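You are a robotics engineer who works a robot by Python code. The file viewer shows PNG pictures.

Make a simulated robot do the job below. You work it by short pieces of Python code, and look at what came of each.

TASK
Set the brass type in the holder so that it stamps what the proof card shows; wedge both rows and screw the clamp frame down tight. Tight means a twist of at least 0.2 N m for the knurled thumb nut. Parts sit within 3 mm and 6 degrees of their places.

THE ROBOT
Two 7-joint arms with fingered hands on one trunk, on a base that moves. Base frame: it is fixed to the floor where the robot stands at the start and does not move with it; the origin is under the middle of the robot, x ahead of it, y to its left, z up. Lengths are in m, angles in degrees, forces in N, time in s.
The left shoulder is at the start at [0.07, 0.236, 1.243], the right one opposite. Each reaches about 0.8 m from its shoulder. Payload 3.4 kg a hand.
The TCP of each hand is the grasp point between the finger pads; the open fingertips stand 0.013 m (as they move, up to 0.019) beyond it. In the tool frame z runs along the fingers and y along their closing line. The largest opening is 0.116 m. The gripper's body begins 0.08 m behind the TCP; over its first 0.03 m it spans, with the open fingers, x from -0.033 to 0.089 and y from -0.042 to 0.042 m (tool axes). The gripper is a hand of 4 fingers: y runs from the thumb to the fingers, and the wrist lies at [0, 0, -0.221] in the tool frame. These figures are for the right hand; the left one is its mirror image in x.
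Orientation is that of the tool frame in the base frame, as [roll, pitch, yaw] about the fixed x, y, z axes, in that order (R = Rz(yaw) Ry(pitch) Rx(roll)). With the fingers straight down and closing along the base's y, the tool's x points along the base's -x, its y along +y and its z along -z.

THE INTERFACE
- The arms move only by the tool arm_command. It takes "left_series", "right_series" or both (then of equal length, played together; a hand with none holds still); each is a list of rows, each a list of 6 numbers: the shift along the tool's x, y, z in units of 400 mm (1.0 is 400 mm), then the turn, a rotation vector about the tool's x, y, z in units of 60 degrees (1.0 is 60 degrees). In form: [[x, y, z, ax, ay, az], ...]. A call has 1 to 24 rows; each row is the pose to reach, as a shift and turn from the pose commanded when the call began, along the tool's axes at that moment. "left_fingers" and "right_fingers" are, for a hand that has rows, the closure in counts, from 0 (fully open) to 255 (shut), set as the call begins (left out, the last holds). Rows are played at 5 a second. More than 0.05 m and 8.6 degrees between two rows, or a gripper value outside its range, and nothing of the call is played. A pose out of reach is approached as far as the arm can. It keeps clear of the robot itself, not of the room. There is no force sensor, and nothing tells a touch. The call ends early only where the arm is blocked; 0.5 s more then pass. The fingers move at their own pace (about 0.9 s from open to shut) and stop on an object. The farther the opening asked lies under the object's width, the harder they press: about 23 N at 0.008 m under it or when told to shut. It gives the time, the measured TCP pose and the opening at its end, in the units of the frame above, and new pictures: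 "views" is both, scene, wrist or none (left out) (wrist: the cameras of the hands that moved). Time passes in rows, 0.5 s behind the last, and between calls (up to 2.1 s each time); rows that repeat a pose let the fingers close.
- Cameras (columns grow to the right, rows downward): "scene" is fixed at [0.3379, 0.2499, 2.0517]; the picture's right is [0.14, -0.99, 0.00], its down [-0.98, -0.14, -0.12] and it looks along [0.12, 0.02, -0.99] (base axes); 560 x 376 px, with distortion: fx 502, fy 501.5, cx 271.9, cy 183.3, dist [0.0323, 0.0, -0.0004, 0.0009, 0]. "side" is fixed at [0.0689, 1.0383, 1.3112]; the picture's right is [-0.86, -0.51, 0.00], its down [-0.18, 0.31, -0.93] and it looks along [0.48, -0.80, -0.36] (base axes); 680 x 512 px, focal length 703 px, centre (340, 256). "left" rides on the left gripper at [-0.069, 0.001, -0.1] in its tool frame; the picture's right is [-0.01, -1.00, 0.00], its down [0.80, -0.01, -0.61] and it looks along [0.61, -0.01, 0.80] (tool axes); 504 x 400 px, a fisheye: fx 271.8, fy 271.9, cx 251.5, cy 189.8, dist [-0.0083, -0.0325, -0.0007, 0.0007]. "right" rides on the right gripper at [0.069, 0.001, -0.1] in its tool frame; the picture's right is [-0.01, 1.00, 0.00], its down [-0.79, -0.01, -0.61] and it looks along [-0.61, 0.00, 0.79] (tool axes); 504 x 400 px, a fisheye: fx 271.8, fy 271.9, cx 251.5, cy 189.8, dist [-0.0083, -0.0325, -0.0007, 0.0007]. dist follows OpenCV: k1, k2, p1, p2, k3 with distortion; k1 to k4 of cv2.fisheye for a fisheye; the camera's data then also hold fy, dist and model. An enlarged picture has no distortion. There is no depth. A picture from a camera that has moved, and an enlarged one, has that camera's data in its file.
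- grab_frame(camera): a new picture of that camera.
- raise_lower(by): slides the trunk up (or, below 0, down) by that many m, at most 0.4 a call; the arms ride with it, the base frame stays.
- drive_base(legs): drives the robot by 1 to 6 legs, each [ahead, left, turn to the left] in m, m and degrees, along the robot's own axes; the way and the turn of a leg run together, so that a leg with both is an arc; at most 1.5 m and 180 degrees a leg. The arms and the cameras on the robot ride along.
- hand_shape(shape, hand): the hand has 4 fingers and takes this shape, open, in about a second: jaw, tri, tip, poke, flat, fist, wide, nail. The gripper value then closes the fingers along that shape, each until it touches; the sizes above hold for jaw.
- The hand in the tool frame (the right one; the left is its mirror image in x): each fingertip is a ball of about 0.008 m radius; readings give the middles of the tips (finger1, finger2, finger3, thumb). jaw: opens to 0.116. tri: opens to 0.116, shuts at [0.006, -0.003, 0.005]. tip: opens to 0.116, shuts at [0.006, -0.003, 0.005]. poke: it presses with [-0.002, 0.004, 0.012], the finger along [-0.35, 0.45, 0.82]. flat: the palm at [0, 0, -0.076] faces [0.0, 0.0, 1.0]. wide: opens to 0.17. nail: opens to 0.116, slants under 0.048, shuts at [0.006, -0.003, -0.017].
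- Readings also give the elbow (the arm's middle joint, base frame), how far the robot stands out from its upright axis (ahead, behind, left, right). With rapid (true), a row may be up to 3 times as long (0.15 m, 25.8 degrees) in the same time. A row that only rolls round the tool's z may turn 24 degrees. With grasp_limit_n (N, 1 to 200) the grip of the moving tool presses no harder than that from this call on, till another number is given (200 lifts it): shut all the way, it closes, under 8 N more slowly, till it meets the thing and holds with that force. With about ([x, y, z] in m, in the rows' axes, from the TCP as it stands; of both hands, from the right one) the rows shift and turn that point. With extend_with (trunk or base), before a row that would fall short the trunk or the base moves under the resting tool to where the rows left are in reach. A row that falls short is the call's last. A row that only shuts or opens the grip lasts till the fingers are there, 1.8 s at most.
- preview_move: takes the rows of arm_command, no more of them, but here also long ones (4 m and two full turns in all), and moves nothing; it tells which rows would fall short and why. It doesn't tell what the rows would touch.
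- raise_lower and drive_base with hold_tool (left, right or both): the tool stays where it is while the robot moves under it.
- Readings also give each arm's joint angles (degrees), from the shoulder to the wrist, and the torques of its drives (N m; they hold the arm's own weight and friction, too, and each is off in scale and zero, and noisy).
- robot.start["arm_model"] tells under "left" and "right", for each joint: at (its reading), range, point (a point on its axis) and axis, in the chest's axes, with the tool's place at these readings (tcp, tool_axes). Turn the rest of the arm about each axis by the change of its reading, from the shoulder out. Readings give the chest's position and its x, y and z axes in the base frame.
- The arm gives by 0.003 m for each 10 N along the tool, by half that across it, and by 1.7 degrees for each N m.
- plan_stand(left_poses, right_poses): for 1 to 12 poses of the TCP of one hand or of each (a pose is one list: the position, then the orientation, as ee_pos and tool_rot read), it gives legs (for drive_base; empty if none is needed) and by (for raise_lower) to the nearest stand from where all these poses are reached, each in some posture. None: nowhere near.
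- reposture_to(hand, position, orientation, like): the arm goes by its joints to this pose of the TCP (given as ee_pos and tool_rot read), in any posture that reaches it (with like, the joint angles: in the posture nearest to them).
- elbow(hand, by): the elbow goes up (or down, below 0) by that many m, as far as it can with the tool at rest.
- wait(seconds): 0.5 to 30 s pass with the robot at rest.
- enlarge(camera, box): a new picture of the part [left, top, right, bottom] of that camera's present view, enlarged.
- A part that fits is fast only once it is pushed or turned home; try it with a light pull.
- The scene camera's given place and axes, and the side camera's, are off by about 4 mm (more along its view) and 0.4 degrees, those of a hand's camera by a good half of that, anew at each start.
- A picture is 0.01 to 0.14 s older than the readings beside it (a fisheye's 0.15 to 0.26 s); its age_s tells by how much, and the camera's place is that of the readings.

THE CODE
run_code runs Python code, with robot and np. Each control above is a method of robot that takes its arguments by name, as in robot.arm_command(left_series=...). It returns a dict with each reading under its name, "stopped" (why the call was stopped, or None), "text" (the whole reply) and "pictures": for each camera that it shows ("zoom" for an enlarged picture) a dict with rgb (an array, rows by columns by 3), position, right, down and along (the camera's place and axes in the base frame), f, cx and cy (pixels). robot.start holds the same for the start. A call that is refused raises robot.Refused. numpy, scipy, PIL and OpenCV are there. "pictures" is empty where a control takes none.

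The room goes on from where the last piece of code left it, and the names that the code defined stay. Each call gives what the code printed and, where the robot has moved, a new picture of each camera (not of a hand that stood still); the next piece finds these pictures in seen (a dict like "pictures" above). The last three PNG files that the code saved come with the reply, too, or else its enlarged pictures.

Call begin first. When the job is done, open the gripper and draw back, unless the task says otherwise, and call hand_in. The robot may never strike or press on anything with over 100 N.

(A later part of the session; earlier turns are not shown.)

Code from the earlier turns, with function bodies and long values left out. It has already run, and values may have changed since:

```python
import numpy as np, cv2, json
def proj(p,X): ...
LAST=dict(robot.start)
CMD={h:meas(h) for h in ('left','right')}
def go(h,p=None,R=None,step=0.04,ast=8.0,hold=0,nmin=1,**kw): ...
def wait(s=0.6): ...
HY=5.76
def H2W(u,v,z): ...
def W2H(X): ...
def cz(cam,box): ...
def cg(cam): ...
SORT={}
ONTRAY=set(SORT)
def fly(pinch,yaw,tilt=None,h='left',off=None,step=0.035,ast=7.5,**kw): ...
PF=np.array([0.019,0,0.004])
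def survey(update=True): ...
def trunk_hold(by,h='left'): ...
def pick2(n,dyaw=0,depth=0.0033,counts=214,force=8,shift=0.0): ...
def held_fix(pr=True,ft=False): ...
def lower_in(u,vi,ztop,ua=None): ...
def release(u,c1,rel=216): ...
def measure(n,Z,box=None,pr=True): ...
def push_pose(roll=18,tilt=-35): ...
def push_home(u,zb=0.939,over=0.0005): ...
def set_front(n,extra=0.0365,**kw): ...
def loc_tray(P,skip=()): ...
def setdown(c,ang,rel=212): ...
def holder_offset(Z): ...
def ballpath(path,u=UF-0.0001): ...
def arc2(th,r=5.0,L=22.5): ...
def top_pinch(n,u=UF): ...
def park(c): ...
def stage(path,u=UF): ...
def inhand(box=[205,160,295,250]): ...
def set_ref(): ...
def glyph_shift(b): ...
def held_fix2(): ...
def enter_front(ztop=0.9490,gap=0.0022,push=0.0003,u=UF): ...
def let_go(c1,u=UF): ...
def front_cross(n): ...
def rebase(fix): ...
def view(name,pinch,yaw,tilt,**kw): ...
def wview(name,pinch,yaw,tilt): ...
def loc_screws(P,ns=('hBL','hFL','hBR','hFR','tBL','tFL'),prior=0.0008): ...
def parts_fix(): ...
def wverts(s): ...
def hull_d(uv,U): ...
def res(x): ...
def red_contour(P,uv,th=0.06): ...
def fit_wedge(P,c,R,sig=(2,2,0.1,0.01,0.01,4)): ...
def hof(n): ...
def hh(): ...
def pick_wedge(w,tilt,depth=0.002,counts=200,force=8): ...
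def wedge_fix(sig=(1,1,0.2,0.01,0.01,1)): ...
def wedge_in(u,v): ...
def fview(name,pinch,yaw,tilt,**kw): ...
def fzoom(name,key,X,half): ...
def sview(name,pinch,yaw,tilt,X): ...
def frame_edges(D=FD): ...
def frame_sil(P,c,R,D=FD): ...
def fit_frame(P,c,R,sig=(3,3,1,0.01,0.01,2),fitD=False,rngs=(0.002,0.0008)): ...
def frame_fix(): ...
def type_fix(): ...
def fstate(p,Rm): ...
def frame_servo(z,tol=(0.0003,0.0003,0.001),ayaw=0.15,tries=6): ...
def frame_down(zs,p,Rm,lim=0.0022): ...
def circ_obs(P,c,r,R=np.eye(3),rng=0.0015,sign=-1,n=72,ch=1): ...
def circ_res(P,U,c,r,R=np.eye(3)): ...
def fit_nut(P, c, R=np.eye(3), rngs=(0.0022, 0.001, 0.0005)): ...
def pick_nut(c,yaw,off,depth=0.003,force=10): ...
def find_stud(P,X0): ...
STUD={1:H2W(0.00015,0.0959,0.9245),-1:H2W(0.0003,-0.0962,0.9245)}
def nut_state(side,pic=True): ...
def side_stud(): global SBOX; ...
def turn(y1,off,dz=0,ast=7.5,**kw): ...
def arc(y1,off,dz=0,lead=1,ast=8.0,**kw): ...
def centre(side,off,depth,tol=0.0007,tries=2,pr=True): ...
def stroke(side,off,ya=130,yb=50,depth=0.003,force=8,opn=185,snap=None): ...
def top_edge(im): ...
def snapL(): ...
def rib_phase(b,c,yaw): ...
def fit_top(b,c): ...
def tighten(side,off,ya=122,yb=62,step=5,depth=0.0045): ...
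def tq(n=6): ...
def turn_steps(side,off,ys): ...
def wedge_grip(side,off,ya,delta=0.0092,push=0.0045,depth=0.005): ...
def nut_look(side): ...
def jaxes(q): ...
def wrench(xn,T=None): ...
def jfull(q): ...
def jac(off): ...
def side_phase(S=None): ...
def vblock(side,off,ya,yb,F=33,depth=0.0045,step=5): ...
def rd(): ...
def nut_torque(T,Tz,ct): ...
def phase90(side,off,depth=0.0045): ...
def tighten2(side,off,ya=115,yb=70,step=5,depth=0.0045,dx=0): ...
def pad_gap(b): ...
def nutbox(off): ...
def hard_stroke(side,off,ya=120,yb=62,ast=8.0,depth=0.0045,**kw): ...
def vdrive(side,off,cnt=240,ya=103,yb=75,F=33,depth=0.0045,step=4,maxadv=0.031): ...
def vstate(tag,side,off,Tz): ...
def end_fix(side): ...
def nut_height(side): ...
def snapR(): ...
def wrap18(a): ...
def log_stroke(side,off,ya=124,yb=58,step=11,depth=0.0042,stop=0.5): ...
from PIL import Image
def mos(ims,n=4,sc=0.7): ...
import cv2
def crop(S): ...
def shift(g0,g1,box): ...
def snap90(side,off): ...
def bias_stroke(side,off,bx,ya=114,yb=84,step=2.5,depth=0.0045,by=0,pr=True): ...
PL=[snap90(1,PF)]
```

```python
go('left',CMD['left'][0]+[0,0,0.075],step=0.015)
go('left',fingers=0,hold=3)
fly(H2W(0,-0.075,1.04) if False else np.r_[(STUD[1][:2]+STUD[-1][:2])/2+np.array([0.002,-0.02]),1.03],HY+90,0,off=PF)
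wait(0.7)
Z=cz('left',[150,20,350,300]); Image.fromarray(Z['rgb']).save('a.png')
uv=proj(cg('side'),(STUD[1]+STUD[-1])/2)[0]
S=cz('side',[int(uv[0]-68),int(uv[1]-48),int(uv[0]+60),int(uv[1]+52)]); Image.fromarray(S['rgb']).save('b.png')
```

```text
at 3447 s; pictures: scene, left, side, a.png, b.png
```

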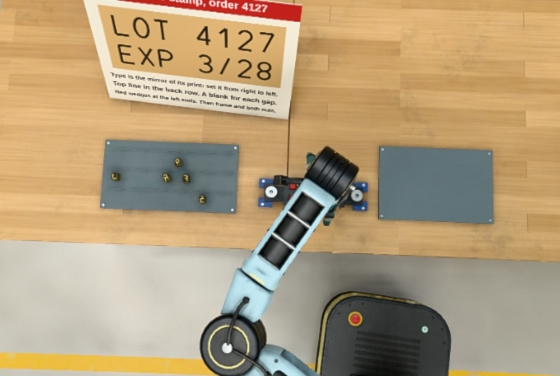

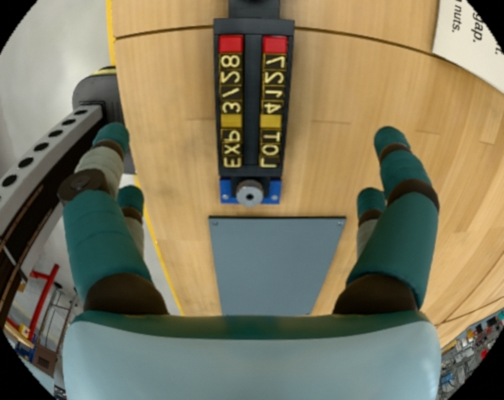

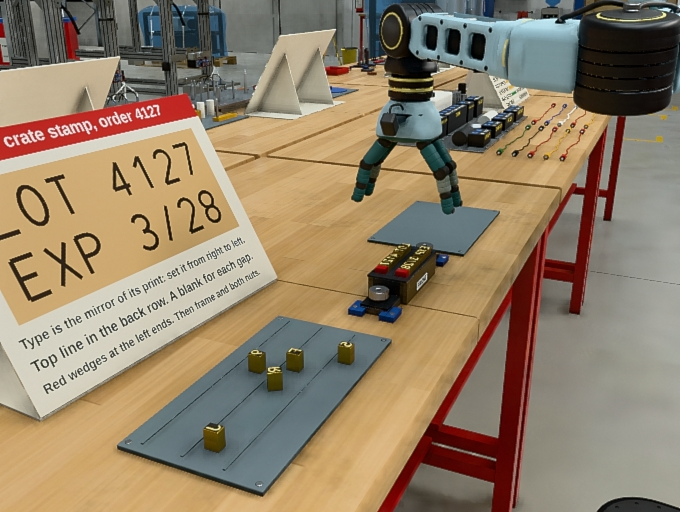

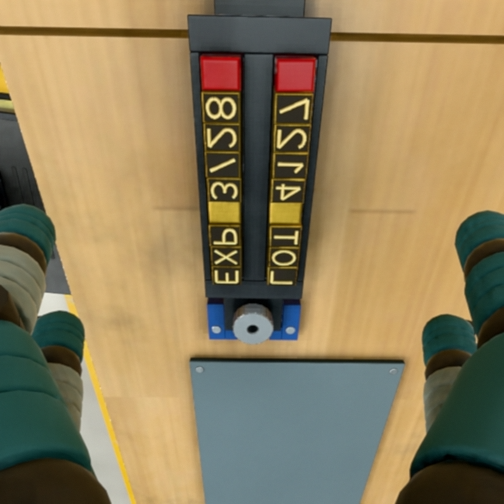

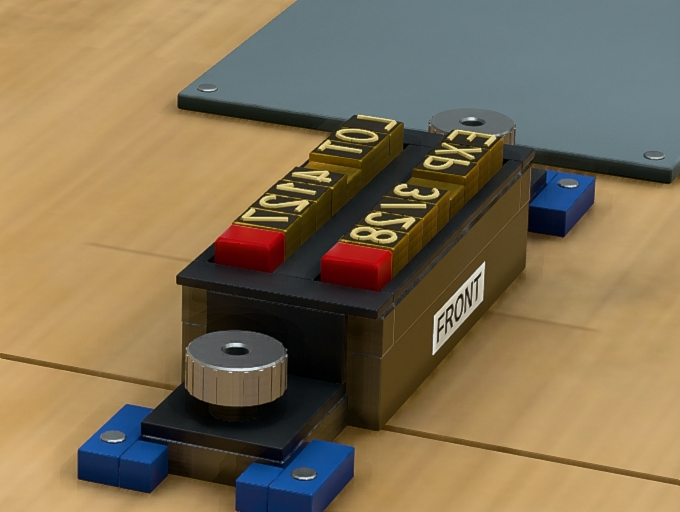

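```python
Zm=cz('left',[190,20,320,200])
go('left',CMD['left'][0]+[0,0,0.10],step=0.025)
go('left',CMD['left'][0]+[-0.12,-0.10,0.02],step=0.03)
wait(1.0)
im=np.rot90(Zm['rgb'])[:,::-1]; Image.fromarray(np.ascontiguousarray(im)).save('a.png')
C=cz('scene',[80,0,390,230]); Image.fromarray(C['rgb']).save('b.png')
g=survey(update=False); Image.fromarray(np.clip(g,0,255).astype(np.uint8)).save('c.png')
print({k:LAST[k] for k in LAST if 'ee_pos' in k or 'open' in k or 'gripper' in k})
```

```text
moved/unseen: []
{'left_ee_pos': [0.3515, 0.0639, 1.1546], 'right_ee_pos': [0.301, -0.5563, 1.1935]}
at 3452 s; pictures: scene, left, side, a.png, b.png, c.png
```

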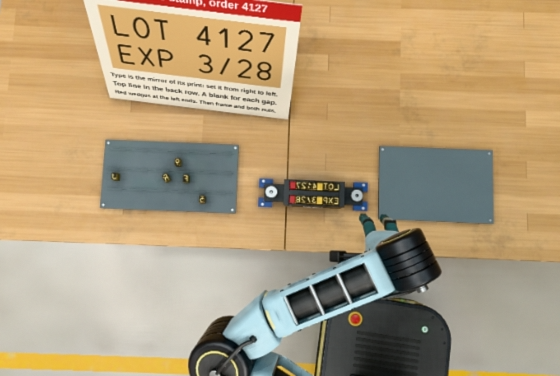

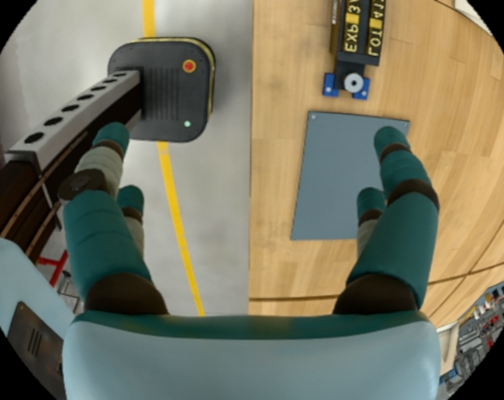

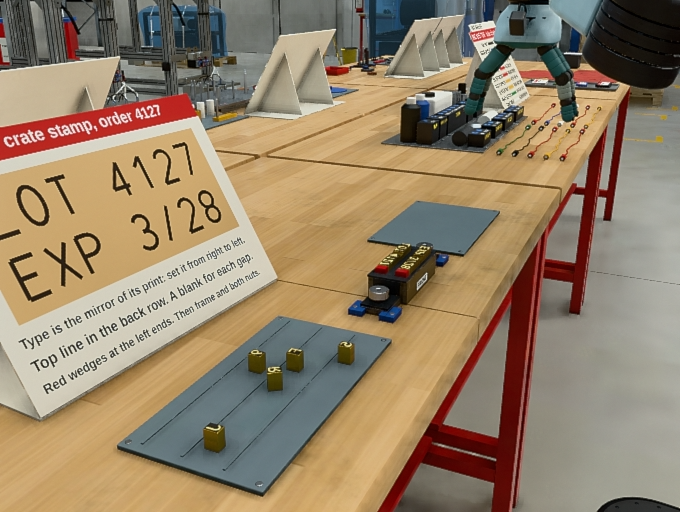

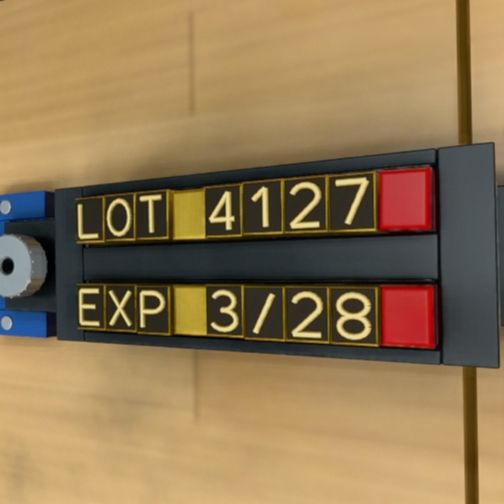

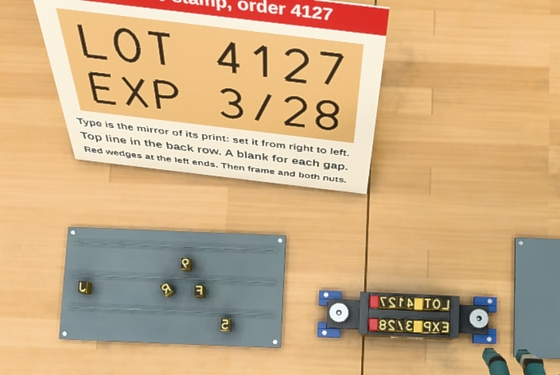

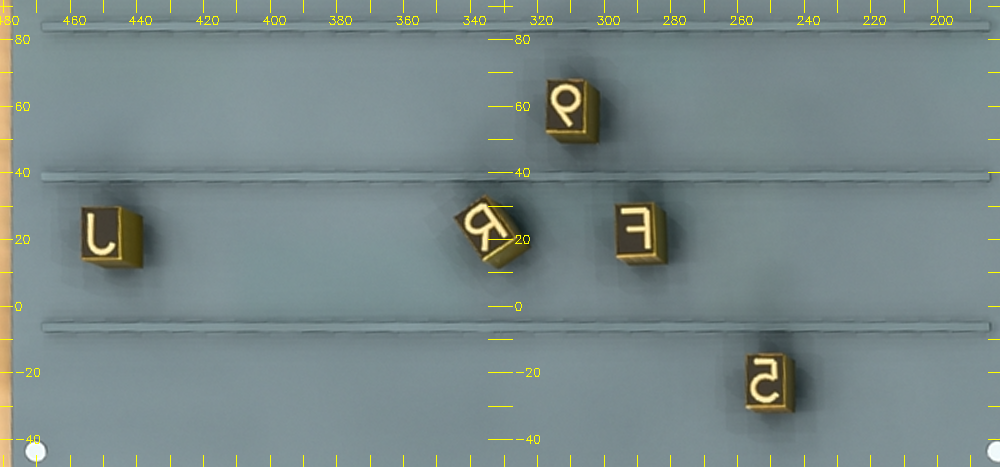

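```python
print(robot.start.keys()); 
S0s=robot.start['pictures']['scene']; a=S0s['rgb'][130:225,95:250]; b=cg('scene')['rgb'][130:225,95:250]
Image.fromarray(np.concatenate([cv2.resize(x,None,fx=7,fy=7,interpolation=cv2.INTER_CUBIC) for x in (a,b)],0)).save('a.png')
a=robot.start['pictures']['side']['rgb'][310:470,150:400]; b=cg('side')['rgb'][310:470,150:400]
Image.fromarray(np.concatenate([cv2.resize(x,None,fx=4,fy=4,interpolation=cv2.INTER_CUBIC) for x in (a,b)],0)).save('b.png')
print({n:(np.round(W2H(SORT[n][0])*1000,1),round(SORT[n][1]-HY,1)) for n in ONTRAY})
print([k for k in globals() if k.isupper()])
```

```text
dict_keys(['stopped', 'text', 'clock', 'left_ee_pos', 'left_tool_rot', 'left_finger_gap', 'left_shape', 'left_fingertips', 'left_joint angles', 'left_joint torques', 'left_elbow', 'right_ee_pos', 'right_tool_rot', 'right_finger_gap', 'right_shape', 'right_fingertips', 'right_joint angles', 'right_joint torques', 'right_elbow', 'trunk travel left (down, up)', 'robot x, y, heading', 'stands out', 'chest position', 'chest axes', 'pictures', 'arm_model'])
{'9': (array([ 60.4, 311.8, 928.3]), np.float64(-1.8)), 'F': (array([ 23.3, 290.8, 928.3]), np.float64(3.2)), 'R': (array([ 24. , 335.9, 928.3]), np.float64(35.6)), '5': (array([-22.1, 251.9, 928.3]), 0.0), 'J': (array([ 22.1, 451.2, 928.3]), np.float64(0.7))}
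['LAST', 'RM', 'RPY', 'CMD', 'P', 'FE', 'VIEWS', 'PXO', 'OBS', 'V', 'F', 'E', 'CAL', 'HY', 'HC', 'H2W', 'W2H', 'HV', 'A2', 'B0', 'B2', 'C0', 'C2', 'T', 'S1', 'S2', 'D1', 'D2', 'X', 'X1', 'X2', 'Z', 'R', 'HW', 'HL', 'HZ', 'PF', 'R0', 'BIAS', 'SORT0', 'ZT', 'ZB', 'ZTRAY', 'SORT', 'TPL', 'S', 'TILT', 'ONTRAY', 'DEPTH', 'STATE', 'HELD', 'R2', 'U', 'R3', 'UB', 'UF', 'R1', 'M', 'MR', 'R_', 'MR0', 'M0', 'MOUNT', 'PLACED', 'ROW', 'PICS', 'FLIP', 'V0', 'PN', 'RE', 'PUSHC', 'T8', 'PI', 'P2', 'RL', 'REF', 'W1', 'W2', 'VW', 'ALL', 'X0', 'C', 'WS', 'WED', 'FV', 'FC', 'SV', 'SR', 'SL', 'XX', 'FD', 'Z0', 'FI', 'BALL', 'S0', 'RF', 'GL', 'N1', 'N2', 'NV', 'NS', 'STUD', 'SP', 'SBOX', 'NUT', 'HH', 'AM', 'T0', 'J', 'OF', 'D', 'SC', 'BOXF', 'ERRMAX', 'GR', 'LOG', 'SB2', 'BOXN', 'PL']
at 3452 s; pictures: a.png, b.png
```

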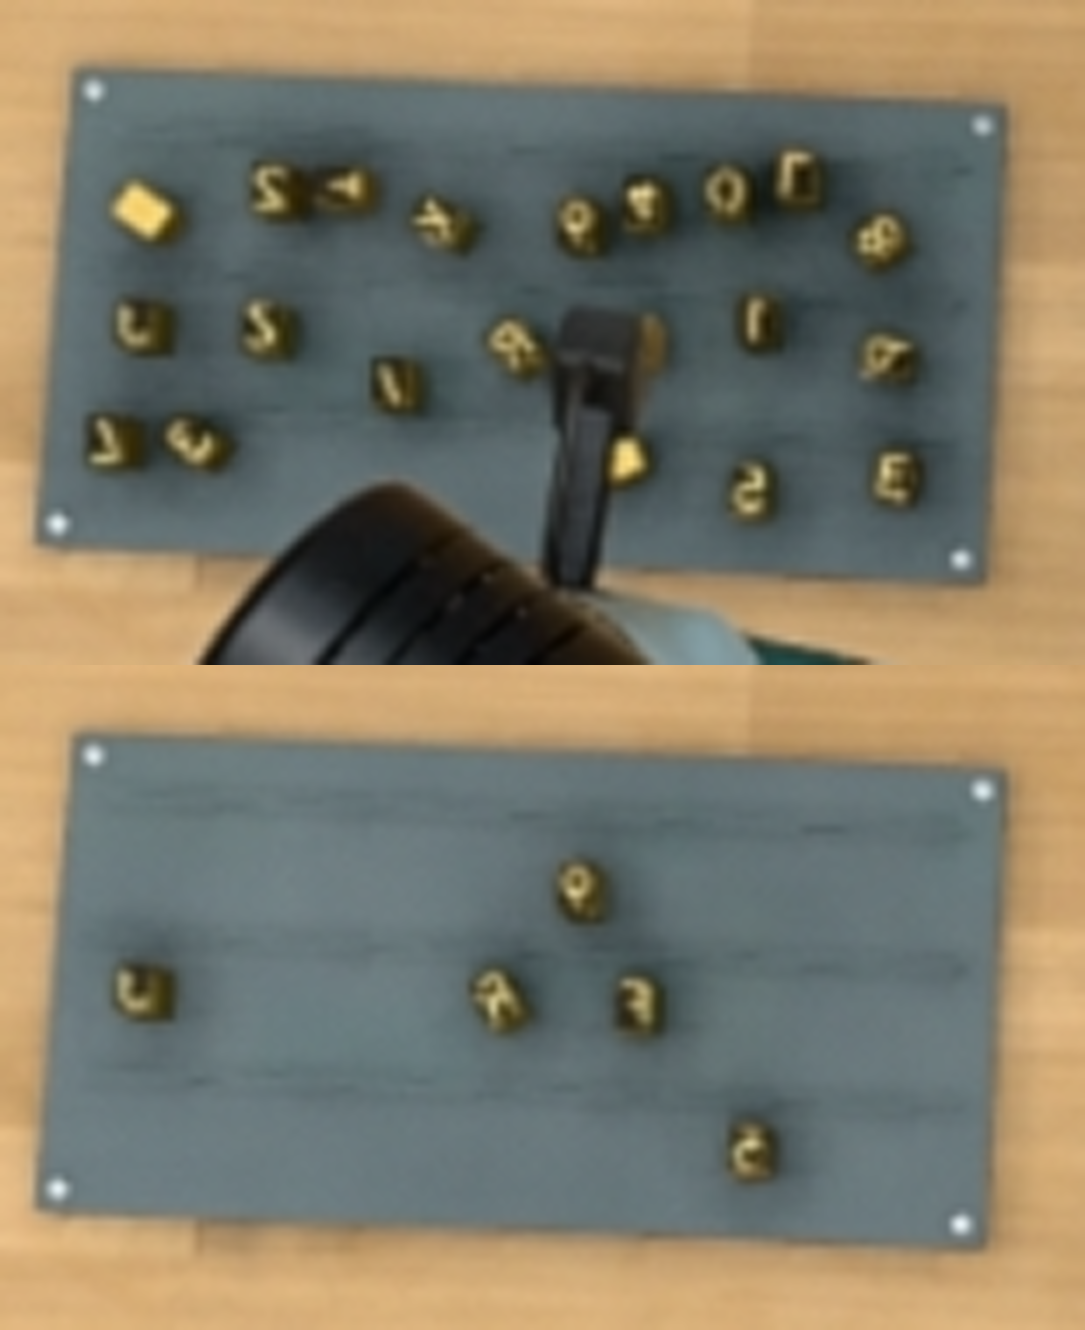

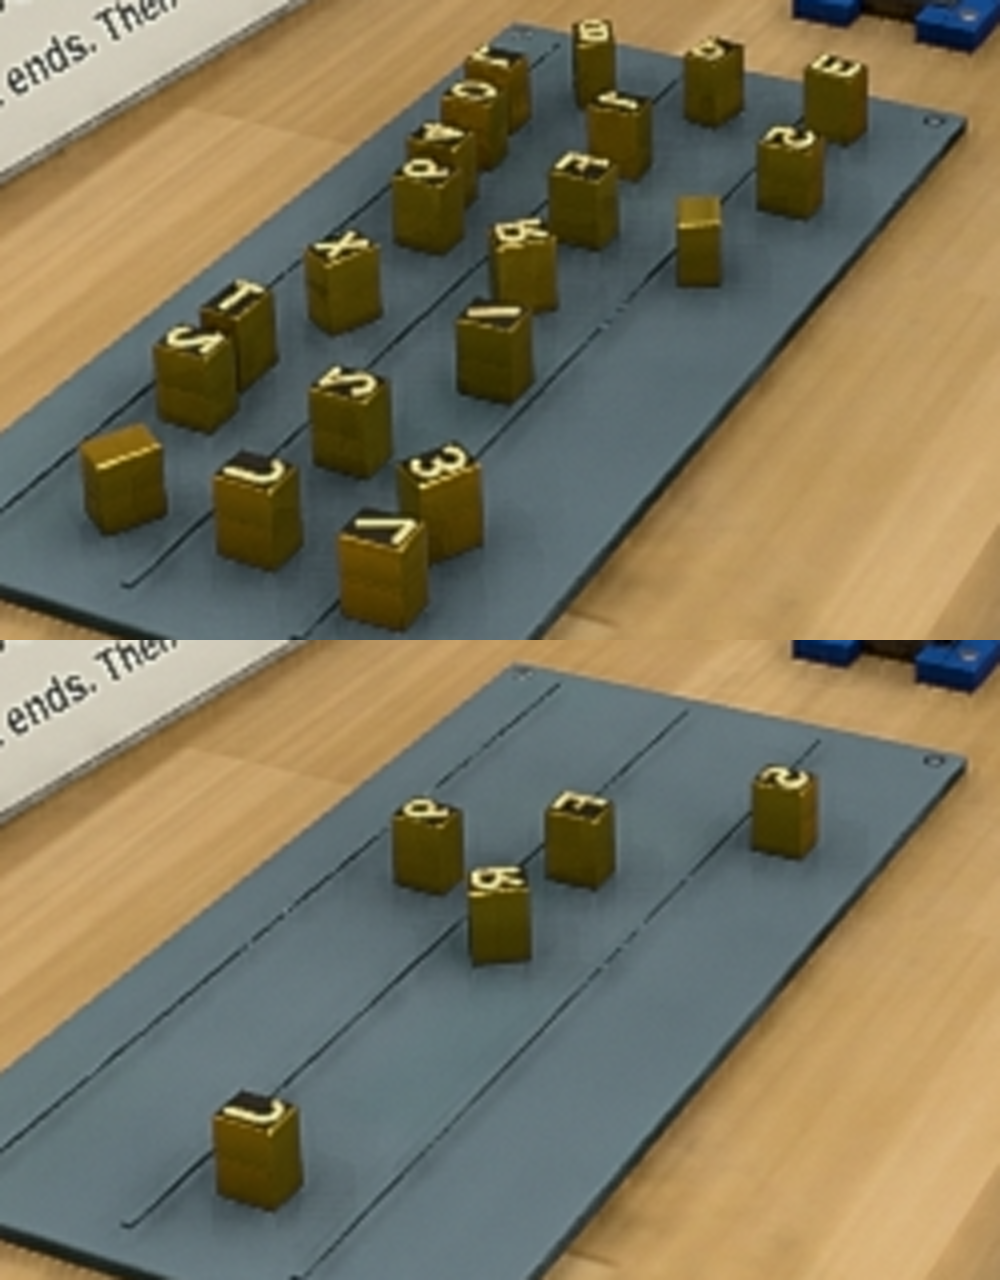

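Request:
hand_in()

```text
Handed in.
```

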